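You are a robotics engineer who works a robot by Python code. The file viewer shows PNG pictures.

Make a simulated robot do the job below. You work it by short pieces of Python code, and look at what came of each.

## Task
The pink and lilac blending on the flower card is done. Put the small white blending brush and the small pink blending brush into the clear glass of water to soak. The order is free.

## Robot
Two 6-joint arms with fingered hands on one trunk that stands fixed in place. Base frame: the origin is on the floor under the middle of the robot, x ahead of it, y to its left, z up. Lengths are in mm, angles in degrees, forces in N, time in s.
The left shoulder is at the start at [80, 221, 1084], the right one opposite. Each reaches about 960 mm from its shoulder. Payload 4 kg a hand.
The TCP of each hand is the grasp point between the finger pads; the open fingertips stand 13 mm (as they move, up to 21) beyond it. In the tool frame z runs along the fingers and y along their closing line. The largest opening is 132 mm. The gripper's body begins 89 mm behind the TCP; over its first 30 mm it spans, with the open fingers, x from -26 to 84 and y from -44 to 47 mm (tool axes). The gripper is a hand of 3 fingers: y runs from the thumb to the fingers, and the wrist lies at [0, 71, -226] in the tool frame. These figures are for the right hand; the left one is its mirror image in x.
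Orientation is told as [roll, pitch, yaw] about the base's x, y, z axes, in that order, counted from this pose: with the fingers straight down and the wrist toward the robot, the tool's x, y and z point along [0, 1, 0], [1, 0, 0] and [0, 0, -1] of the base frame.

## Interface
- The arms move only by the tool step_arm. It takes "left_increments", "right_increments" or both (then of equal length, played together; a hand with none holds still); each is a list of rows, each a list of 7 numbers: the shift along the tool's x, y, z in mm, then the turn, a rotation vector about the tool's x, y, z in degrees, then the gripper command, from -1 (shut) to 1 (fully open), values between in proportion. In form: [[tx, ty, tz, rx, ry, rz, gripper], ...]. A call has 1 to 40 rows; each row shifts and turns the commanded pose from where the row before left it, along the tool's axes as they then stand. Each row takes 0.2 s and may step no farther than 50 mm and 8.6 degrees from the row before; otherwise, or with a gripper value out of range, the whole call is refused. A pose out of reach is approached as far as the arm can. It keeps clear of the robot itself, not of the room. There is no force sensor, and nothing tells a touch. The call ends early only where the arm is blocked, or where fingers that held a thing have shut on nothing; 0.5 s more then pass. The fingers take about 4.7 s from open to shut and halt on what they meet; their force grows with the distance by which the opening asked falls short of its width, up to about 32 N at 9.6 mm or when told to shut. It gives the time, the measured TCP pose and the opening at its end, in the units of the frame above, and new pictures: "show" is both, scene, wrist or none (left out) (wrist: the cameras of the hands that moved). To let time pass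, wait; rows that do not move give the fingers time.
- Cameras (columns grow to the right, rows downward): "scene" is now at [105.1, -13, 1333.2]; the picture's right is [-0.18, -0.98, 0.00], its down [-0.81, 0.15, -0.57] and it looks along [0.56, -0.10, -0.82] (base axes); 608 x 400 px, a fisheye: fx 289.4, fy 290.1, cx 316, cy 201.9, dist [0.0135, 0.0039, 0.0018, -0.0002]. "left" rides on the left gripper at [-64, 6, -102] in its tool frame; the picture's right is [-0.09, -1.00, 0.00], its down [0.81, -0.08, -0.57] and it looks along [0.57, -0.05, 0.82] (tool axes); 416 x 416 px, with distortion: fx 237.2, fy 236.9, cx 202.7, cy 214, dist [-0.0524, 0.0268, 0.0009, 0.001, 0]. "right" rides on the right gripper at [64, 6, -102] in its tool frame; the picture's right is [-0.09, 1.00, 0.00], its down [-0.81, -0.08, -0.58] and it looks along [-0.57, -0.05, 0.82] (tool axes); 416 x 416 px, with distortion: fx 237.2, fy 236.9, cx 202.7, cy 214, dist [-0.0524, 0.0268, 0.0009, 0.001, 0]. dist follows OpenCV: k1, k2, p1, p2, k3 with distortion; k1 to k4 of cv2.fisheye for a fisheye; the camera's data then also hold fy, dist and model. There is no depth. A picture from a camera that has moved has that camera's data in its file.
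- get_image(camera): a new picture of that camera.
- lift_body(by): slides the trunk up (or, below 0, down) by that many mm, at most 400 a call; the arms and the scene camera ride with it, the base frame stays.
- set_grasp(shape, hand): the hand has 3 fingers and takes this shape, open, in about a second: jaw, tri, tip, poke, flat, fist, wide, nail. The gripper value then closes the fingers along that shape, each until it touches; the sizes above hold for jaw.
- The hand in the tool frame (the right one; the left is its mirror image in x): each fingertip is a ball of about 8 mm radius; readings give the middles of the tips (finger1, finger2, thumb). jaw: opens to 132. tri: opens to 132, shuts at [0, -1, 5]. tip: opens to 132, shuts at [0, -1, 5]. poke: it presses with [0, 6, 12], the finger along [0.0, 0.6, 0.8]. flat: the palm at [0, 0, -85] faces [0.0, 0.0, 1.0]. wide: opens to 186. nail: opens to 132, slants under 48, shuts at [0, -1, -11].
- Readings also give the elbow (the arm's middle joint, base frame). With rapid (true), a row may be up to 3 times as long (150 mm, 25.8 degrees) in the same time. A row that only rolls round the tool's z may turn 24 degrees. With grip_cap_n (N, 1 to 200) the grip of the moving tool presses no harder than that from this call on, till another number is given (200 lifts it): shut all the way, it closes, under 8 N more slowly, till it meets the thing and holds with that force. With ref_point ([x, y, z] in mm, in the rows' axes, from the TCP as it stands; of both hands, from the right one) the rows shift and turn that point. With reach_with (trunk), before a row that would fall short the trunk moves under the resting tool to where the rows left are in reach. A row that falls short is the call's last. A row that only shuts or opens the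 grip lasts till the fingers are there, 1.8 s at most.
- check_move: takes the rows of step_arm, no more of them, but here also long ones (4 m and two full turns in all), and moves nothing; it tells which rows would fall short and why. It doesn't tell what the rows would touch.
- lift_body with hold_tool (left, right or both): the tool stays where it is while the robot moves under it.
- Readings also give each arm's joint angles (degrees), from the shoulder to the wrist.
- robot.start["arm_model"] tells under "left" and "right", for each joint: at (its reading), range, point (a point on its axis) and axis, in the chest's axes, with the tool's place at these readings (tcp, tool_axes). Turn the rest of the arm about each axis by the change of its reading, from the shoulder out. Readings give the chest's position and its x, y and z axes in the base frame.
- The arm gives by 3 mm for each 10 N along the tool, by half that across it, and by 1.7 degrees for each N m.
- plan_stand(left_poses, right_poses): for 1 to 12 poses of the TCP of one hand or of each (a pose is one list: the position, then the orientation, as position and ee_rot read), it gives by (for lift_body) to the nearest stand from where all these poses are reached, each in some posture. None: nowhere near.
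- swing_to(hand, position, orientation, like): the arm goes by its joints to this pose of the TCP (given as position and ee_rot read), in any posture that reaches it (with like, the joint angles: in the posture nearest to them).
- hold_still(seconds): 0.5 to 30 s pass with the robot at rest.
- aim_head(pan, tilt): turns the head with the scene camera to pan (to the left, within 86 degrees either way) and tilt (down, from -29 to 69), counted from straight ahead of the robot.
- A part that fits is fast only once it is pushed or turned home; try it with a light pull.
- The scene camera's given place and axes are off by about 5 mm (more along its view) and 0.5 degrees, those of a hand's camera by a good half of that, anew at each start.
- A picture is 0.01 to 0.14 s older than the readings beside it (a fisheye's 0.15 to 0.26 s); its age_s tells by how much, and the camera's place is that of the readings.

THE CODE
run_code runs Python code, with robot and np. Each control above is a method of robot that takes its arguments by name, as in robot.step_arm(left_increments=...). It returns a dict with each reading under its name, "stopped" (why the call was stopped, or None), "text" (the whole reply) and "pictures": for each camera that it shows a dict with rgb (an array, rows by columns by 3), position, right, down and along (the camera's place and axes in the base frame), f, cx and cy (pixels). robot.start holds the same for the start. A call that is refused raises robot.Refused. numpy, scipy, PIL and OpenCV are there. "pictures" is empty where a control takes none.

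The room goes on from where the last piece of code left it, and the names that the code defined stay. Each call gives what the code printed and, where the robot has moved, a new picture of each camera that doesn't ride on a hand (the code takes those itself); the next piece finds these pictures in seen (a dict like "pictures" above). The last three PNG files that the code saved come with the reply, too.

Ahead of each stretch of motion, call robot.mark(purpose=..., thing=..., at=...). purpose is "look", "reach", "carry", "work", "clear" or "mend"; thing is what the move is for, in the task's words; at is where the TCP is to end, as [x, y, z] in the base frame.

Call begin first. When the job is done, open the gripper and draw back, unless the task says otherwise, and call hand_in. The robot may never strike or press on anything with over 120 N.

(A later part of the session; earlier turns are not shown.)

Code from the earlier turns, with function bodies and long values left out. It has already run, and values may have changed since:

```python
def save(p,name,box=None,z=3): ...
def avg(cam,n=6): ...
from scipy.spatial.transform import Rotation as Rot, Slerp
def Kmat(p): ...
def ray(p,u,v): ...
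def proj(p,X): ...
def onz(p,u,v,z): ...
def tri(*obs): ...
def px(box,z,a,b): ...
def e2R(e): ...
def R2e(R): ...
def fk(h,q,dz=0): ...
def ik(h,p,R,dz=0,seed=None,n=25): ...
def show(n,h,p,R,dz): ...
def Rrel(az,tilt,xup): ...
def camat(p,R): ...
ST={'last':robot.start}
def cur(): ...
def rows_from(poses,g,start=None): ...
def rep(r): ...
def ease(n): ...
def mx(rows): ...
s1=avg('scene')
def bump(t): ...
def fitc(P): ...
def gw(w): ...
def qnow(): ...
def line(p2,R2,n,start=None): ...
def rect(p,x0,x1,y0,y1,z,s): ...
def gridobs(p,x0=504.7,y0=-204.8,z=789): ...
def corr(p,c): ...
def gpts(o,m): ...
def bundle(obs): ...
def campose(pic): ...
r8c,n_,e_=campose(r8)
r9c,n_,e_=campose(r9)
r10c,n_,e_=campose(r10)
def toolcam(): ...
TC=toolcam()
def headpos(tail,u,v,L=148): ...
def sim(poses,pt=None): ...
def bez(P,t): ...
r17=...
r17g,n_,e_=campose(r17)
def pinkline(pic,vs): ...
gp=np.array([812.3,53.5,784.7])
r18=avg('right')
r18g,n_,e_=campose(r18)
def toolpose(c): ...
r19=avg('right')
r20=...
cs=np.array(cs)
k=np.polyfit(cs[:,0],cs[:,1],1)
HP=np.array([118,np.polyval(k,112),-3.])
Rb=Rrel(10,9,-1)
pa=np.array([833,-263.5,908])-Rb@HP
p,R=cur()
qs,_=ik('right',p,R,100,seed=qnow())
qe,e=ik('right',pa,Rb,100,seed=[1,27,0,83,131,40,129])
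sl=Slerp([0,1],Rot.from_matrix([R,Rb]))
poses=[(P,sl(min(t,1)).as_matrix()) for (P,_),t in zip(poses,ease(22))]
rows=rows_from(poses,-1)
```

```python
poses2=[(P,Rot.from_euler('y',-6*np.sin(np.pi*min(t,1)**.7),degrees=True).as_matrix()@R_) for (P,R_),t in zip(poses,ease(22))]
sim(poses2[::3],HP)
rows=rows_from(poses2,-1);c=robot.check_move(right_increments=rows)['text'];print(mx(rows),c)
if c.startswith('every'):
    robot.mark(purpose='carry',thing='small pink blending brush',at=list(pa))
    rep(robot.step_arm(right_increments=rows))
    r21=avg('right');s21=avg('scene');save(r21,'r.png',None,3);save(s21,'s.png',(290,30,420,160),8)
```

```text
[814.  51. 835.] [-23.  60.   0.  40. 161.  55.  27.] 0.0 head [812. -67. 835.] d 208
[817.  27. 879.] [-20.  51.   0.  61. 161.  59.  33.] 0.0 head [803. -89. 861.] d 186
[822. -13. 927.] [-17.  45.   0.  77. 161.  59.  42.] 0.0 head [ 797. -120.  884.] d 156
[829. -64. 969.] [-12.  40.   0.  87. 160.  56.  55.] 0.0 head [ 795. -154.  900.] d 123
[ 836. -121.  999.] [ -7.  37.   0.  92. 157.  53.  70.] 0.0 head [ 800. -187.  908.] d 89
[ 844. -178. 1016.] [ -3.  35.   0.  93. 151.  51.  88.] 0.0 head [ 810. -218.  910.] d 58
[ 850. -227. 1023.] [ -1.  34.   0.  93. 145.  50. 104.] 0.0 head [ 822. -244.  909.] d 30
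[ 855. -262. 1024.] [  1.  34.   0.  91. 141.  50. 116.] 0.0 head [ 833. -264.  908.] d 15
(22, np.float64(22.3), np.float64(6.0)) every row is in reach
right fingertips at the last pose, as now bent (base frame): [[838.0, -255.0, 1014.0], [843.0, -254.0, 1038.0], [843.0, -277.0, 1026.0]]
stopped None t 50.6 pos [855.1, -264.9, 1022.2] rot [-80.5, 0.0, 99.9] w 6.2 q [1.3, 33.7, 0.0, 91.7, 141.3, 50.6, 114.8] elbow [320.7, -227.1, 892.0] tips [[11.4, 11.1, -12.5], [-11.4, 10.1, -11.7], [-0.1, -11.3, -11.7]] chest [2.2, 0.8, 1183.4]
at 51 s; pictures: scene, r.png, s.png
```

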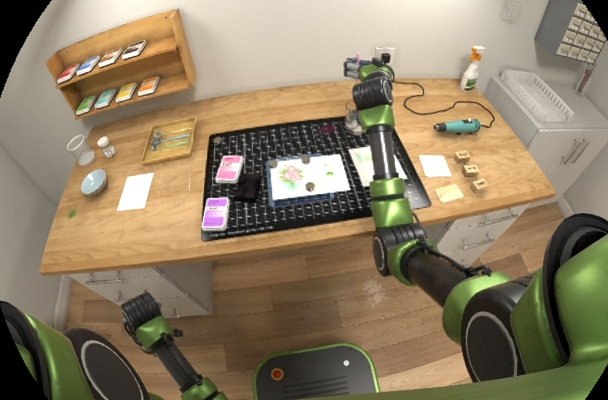

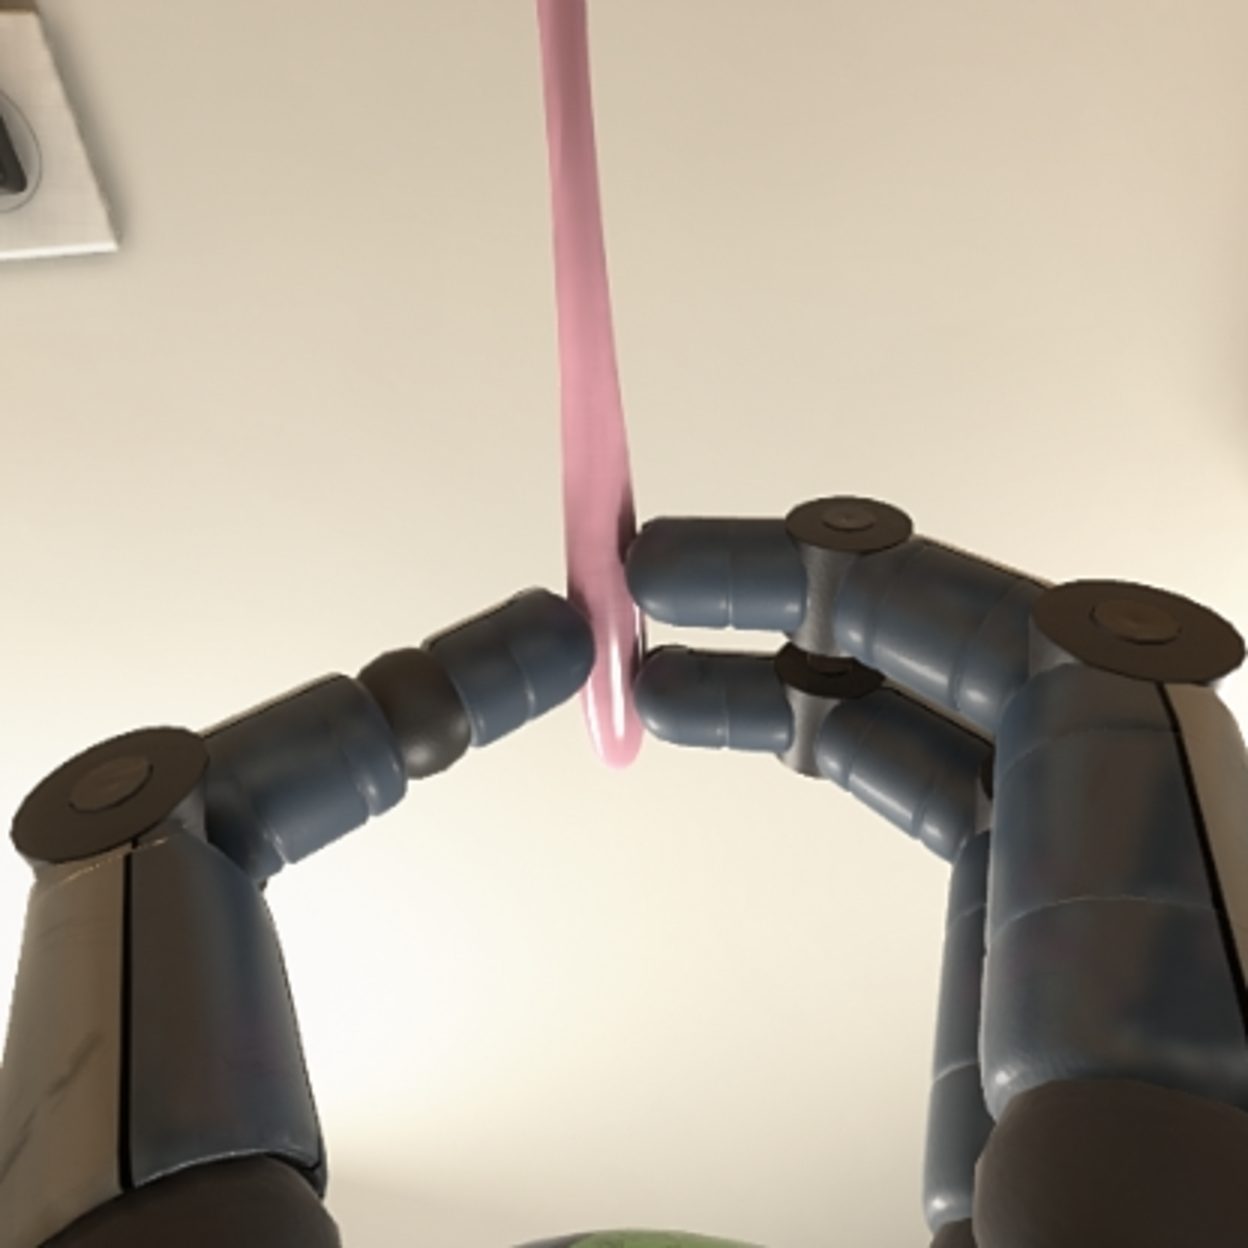

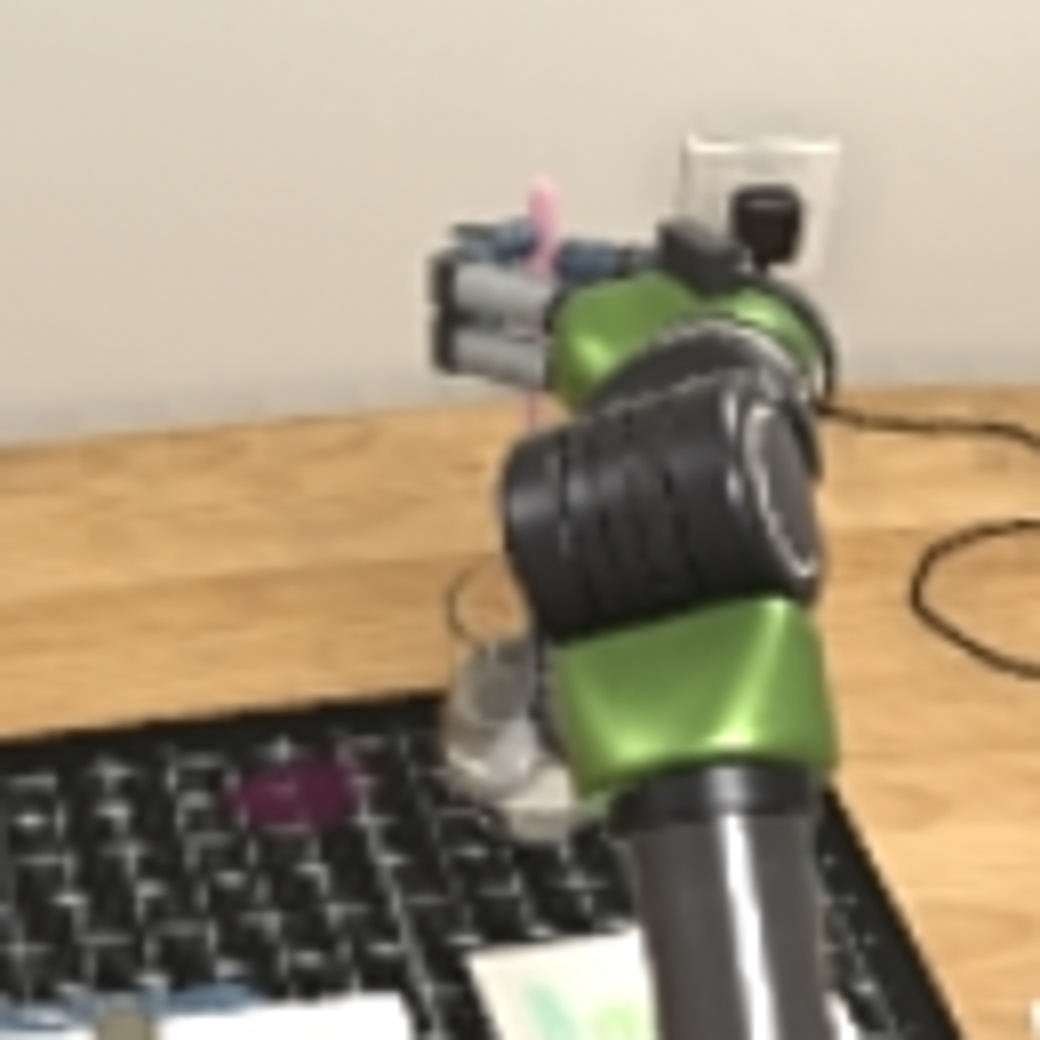

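```python
def edges(pic,v):
    row=pic['rgb'][v-2:v+3,150:225].astype(float).mean(0);c=(row[:,0]-row[:,1])
    bg=(np.median(c[:8])+np.median(c[-8:]))/2;i=np.where(c>bg+.5*(c.max()-bg))[0];top=np.median(c[i]);th=(bg+top)/2;i=np.where(c>th)[0];a,b=i[0],i[-1]
    return 150+a-(c[a]-th)/(c[a]-c[a-1]),150+b+(c[b]-th)/(c[b]-c[b+1])
for nm,pic,z in (('r17',r17,17),('r19',r19,-17.5),('r20',r20,-7.5),('r21',r21,-7.5)):
    o=[]
    for v in (5,15,25,35,45):
        a,b=edges(pic,v);P,Q=onz(TC,a,v,z),onz(TC,b,v,z);o.append([*((P+Q)/2)[:2],np.linalg.norm(P-Q)])
    print(nm,np.mean(o,0))
p,R=cur()
for hz in (-6,-3,0,3): print(hz,p+R@np.array([118,3,hz]),p+R@np.array([103,3,hz]))
```

```text
r17 [70.96  1.95  6.35]
r19 [68.65 -0.54  6.07]
r20 [69.18  1.61  5.81]
r21 [69.18  1.61  5.22]
-6 [ 829.57 -266.31  906.81] [ 832.01 -265.88  921.6 ]
-3 [ 832.48 -265.8   906.31] [ 834.92 -265.38  921.11]
0 [ 835.4  -265.29  905.82] [ 837.84 -264.87  920.61]
3 [ 838.31 -264.78  905.32] [ 840.75 -264.36  920.12]
at 51 s; pictures: none, as the robot has not moved
```

```python
p,R=cur();pb=np.array([p[0]-6,p[1]+3,917.])
poses=[(p+(pb-p)*np.array([min(1,4*t),min(1,4*t),t]),R) for t in ease(12)]
robot.mark(purpose='carry',thing='small pink blending brush',at=list(pb))
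rep(robot.step_arm(right_increments=rows_from(poses,-1)))
r22=avg('right');s22=avg('scene');save(r22,'r.png',None,3);save(s22,'s.png',(310,60,410,160),10)
```

```text
stopped None t 53.4 pos [848.9, -261.7, 918.6] rot [-80.5, 0.1, 99.9] w 5.1 q [0.9, 26.8, 0.0, 84.6, 131.3, 40.6, 128.7] elbow [282.8, -224.1, 864.2] tips [[12.6, 10.5, -10.3], [-11.7, 11.0, -10.7], [-0.3, -11.6, -10.9]] chest [2.1, 0.8, 1183.4]
at 53 s; pictures: scene, r.png, s.png
```

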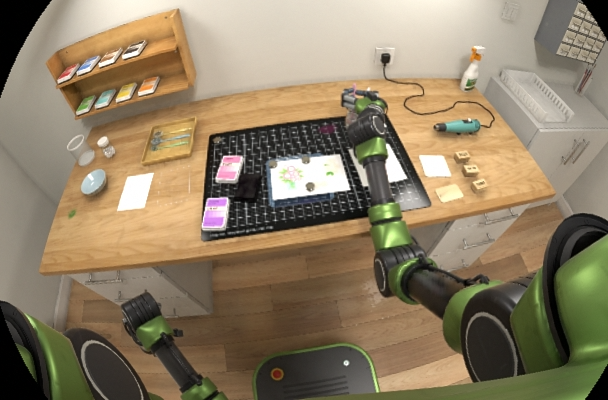

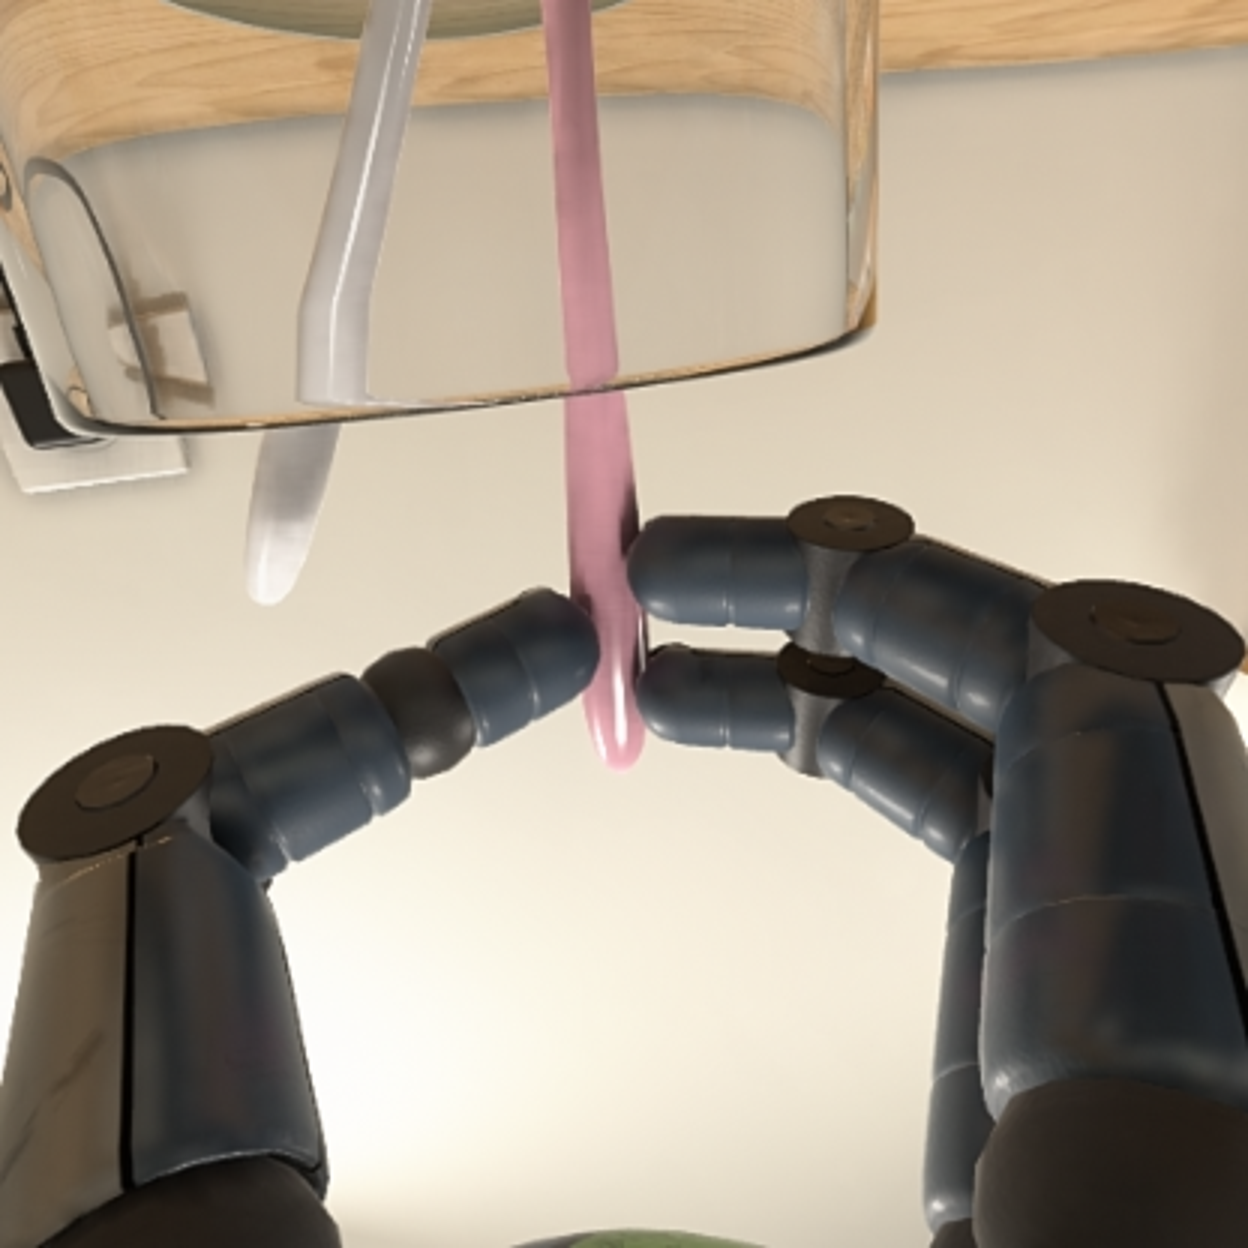

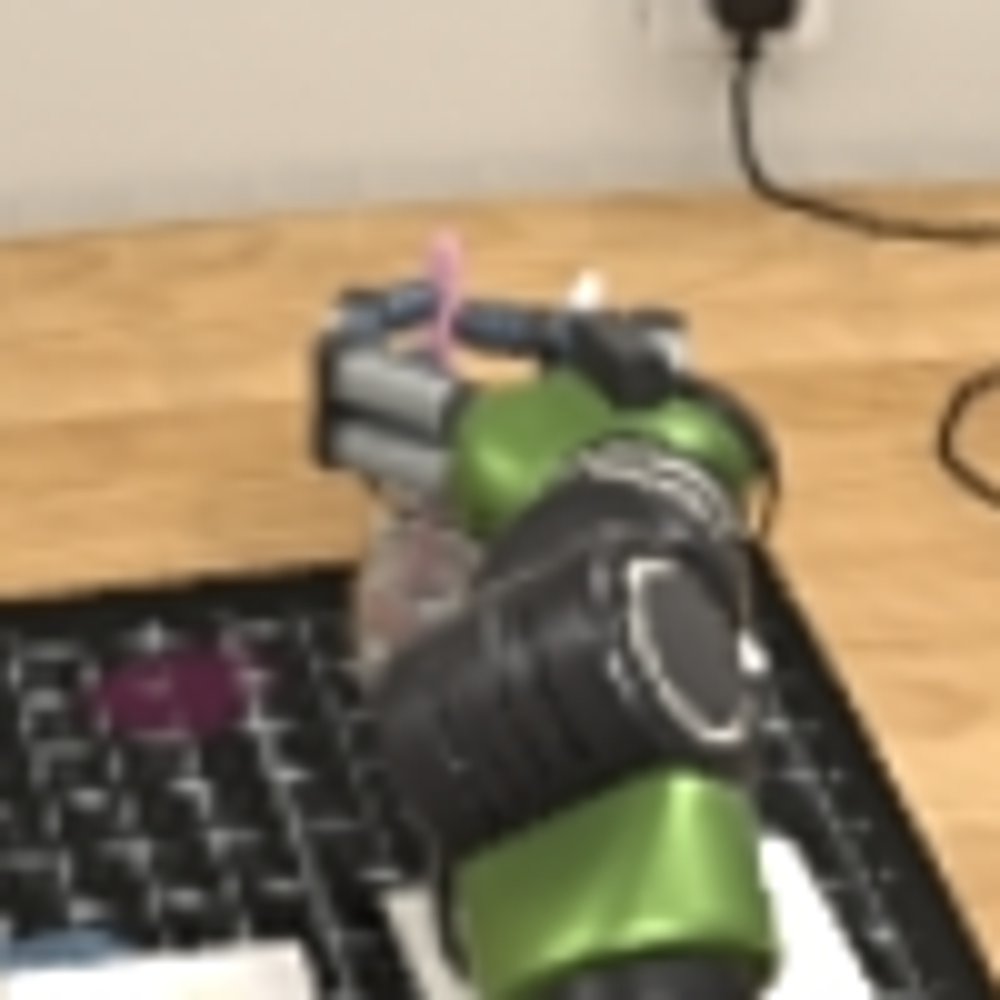

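```python
p,R=cur();pb=p+[0,0,-5]
robot.mark(purpose='clear',thing='small pink blending brush',at=list(pb))
rep(robot.step_arm(right_increments=rows_from(line(pb,R,2),-1)+[[0,0,0,0,0,0,gw(34)]]))
r23=avg('right');save(r23,'r.png',None,3)
```

```text
stopped None t 55.1 pos [848.9, -260.2, 914.8] rot [-80.5, 0.1, 99.9] w 33.9 q [0.9, 26.7, 0.0, 84.1, 130.8, 40.2, 129.4] elbow [284.1, -225.7, 866.3] tips [[12.0, 24.4, -10.8], [-11.9, 24.4, -10.5], [0.0, -26.1, -11.6]] chest [2.1, 0.8, 1183.4]
at 55 s; pictures: scene, r.png
```

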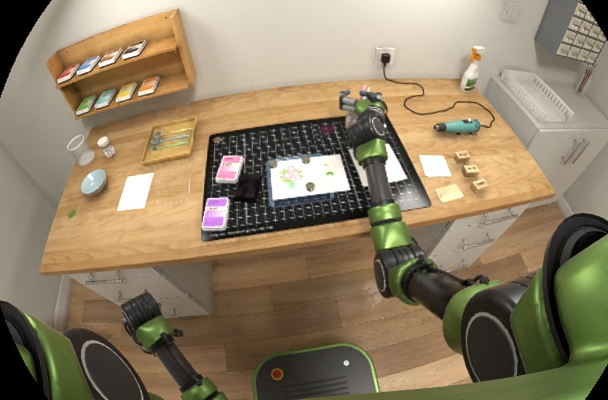

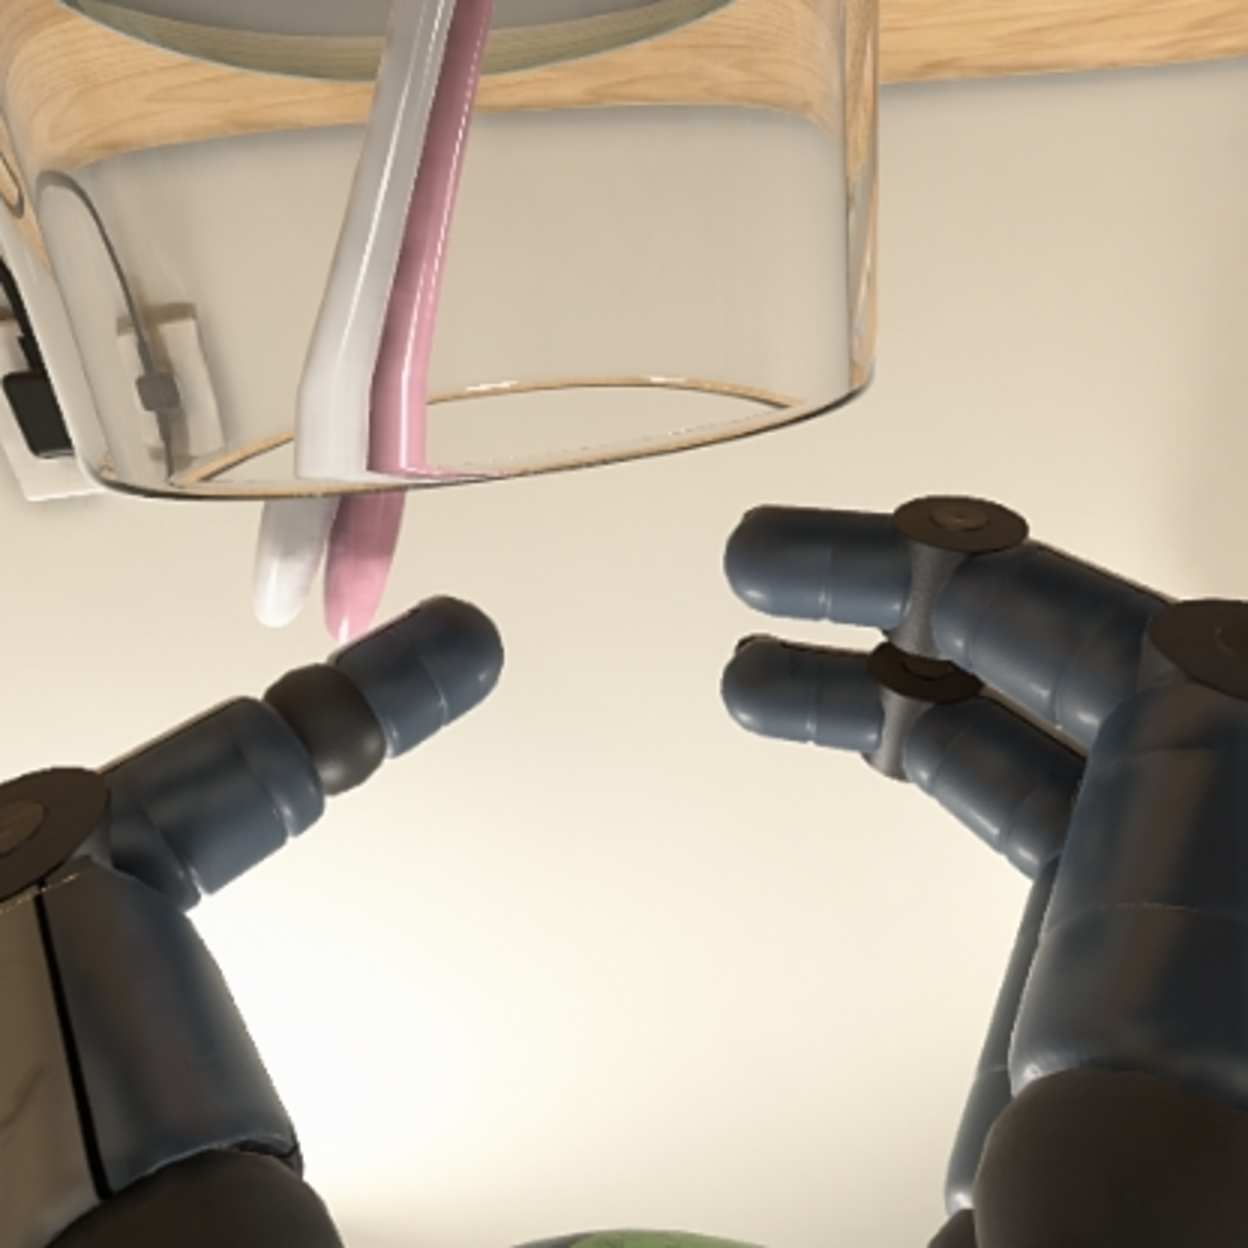

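```python
p,R=cur();pe=np.array([690,-360,985.])
ctrl=[p,p+[-70,-8,45],pe]
poses=[(bez(ctrl,t),R) for t in ease(14)]
rows=rows_from(poses,np.r_[[gw(34)]*2,np.linspace(gw(50),1,8),[1]*4]);c=robot.check_move(right_increments=rows)['text'];print(mx(rows),c)
q,_=ik('right',pe,R,100,seed=qnow());print(q,fk('right',q,100)[2][3:6])
if c.startswith('every'):
    robot.mark(purpose='clear',thing='clear glass of water',at=list(pe))
    rep(robot.step_arm(right_increments=rows))
    rep(robot.hold_still(seconds=1.0))
    r24=avg('right');s24=avg('scene');save(r24,'r.png',None,3);save(s24,'s.png',(325,75,400,145),14)
    save({'rgb':np.vstack([s1['rgb'][90:250,180:440],s24['rgb'][90:250,180:440]])},'a.png',None,4)
```

```text
(14, np.float64(18.6), np.float64(0.0)) every row is in reach
right fingertips at the last pose, as now bent (base frame): [[672.0, -338.0, 973.0], [676.0, -339.0, 997.0], [682.0, -389.0, 985.0]]
[ 15.98  11.37   0.   119.83 161.13  50.29  97.92] [[ 187.61 -250.76  824.98]
 [ 290.71 -280.38  868.7 ]
 [ 458.65 -328.6  1022.17]]
stopped None t 58.4 pos [689.0, -362.2, 981.7] rot [-80.5, 0.1, 99.9] w 132.0 q [16.3, 11.1, 0.0, 120.1, 161.5, 49.9, 97.9] elbow [183.3, -252.9, 821.3] tips [[12.0, 74.0, 6.0], [-12.0, 74.8, 6.9], [-0.1, -74.7, 4.5]] chest [1.1, 0.9, 1184.8]
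stopped None t 59.4 pos [689.1, -362.1, 981.5] rot [-80.5, 0.0, 99.9] w 132.0 q [16.3, 11.1, 0.0, 120.1, 161.5, 49.9, 97.9] elbow [183.3, -252.9, 821.3] tips [[12.0, 74.0, 6.0], [-12.0, 74.8, 6.9], [-0.1, -74.7, 4.5]] chest [1.1, 0.9, 1184.8]
at 59 s; pictures: scene, r.png, s.png, a.png
```

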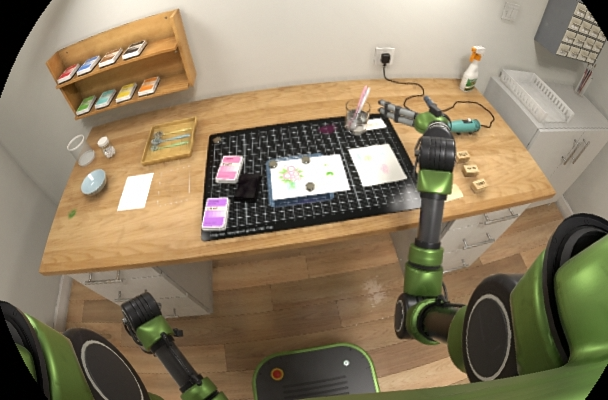

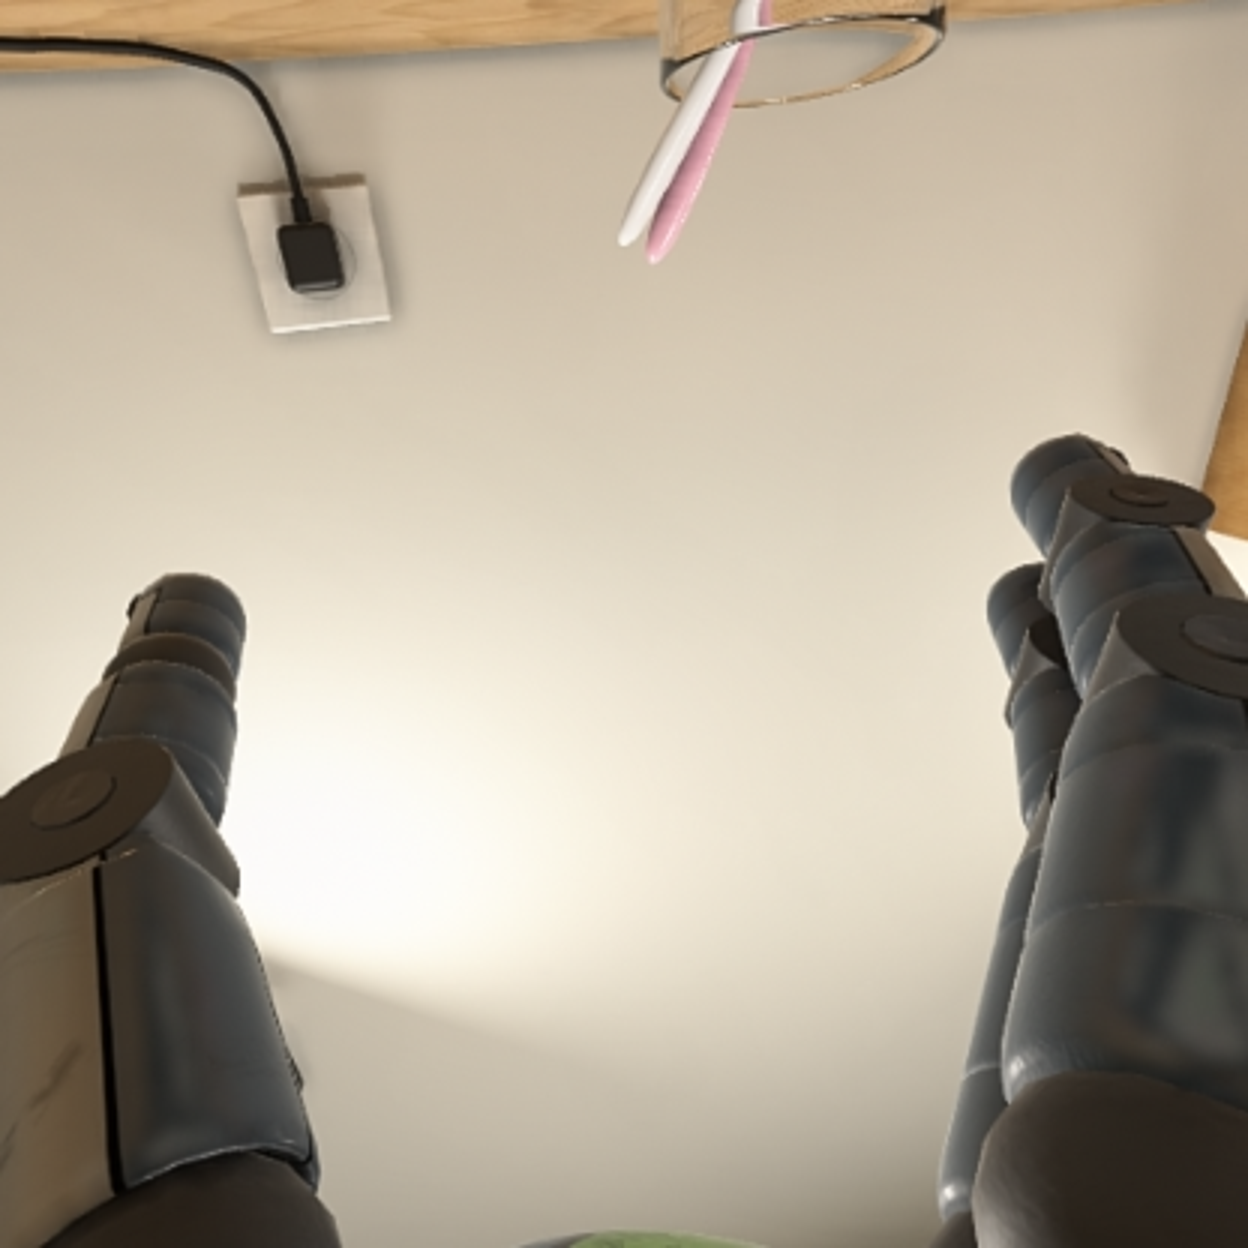

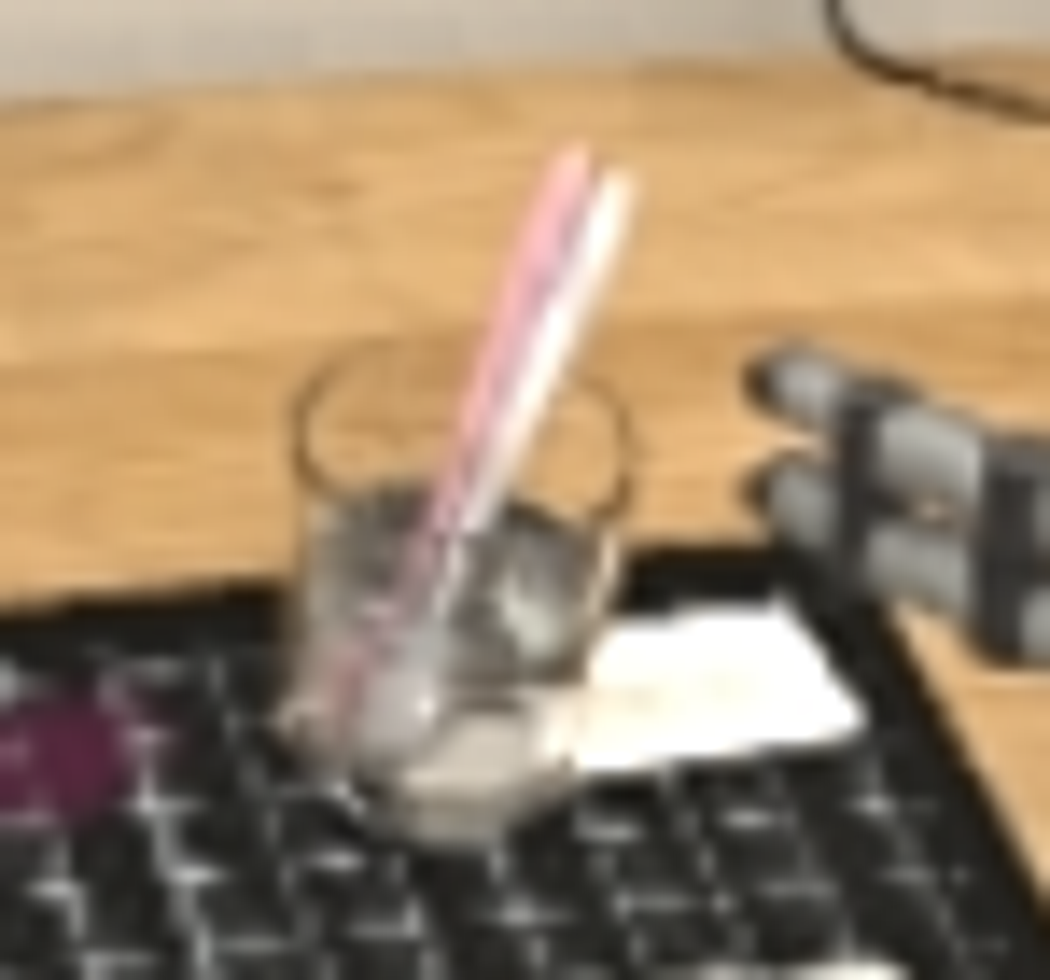

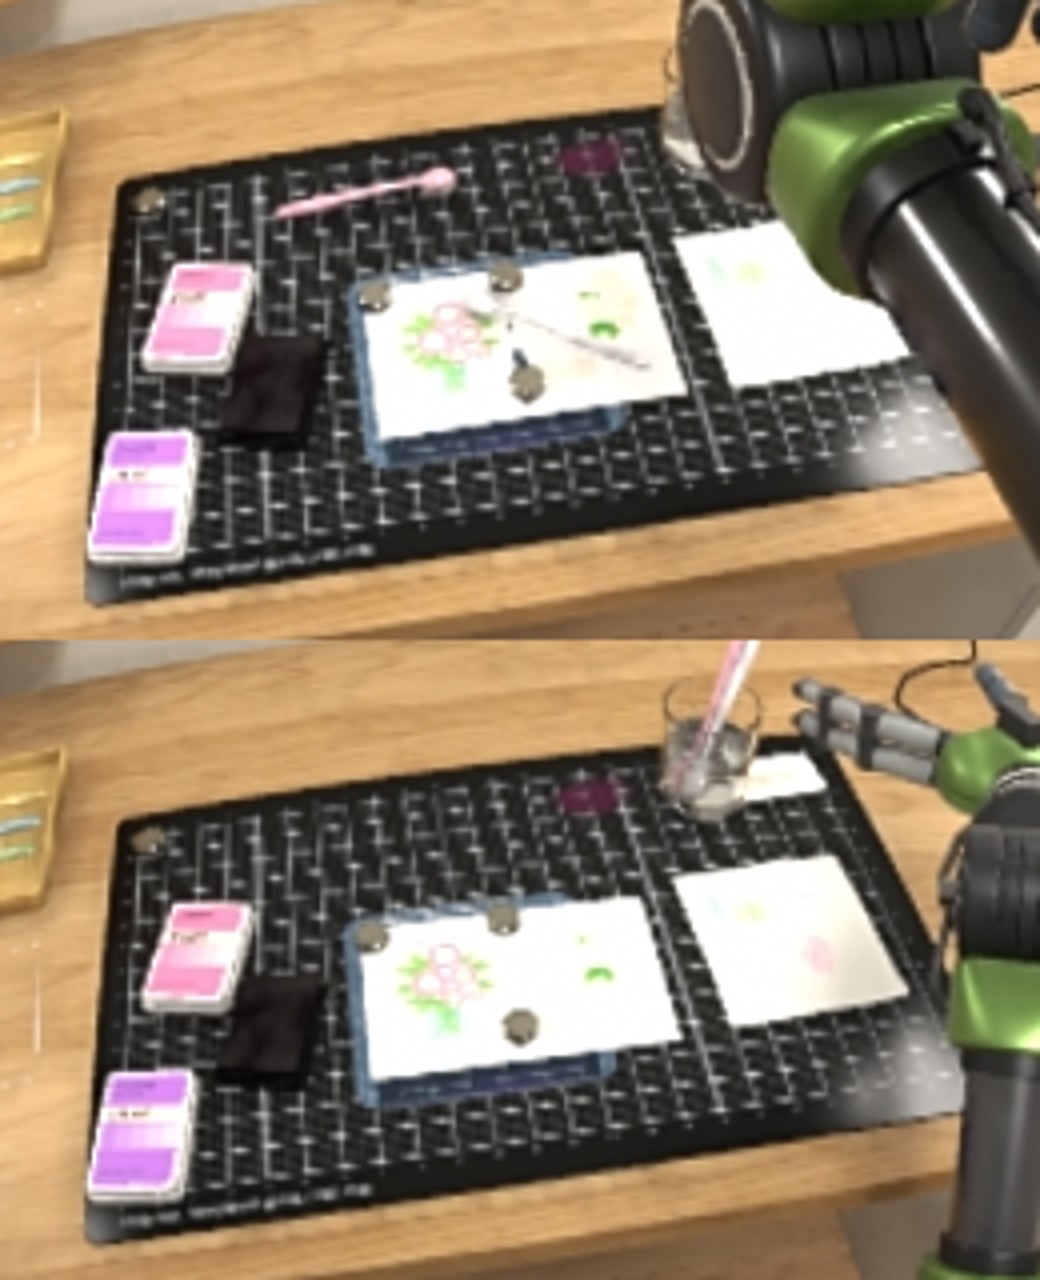

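Request:
hand_in()

```text
Handed in.
```

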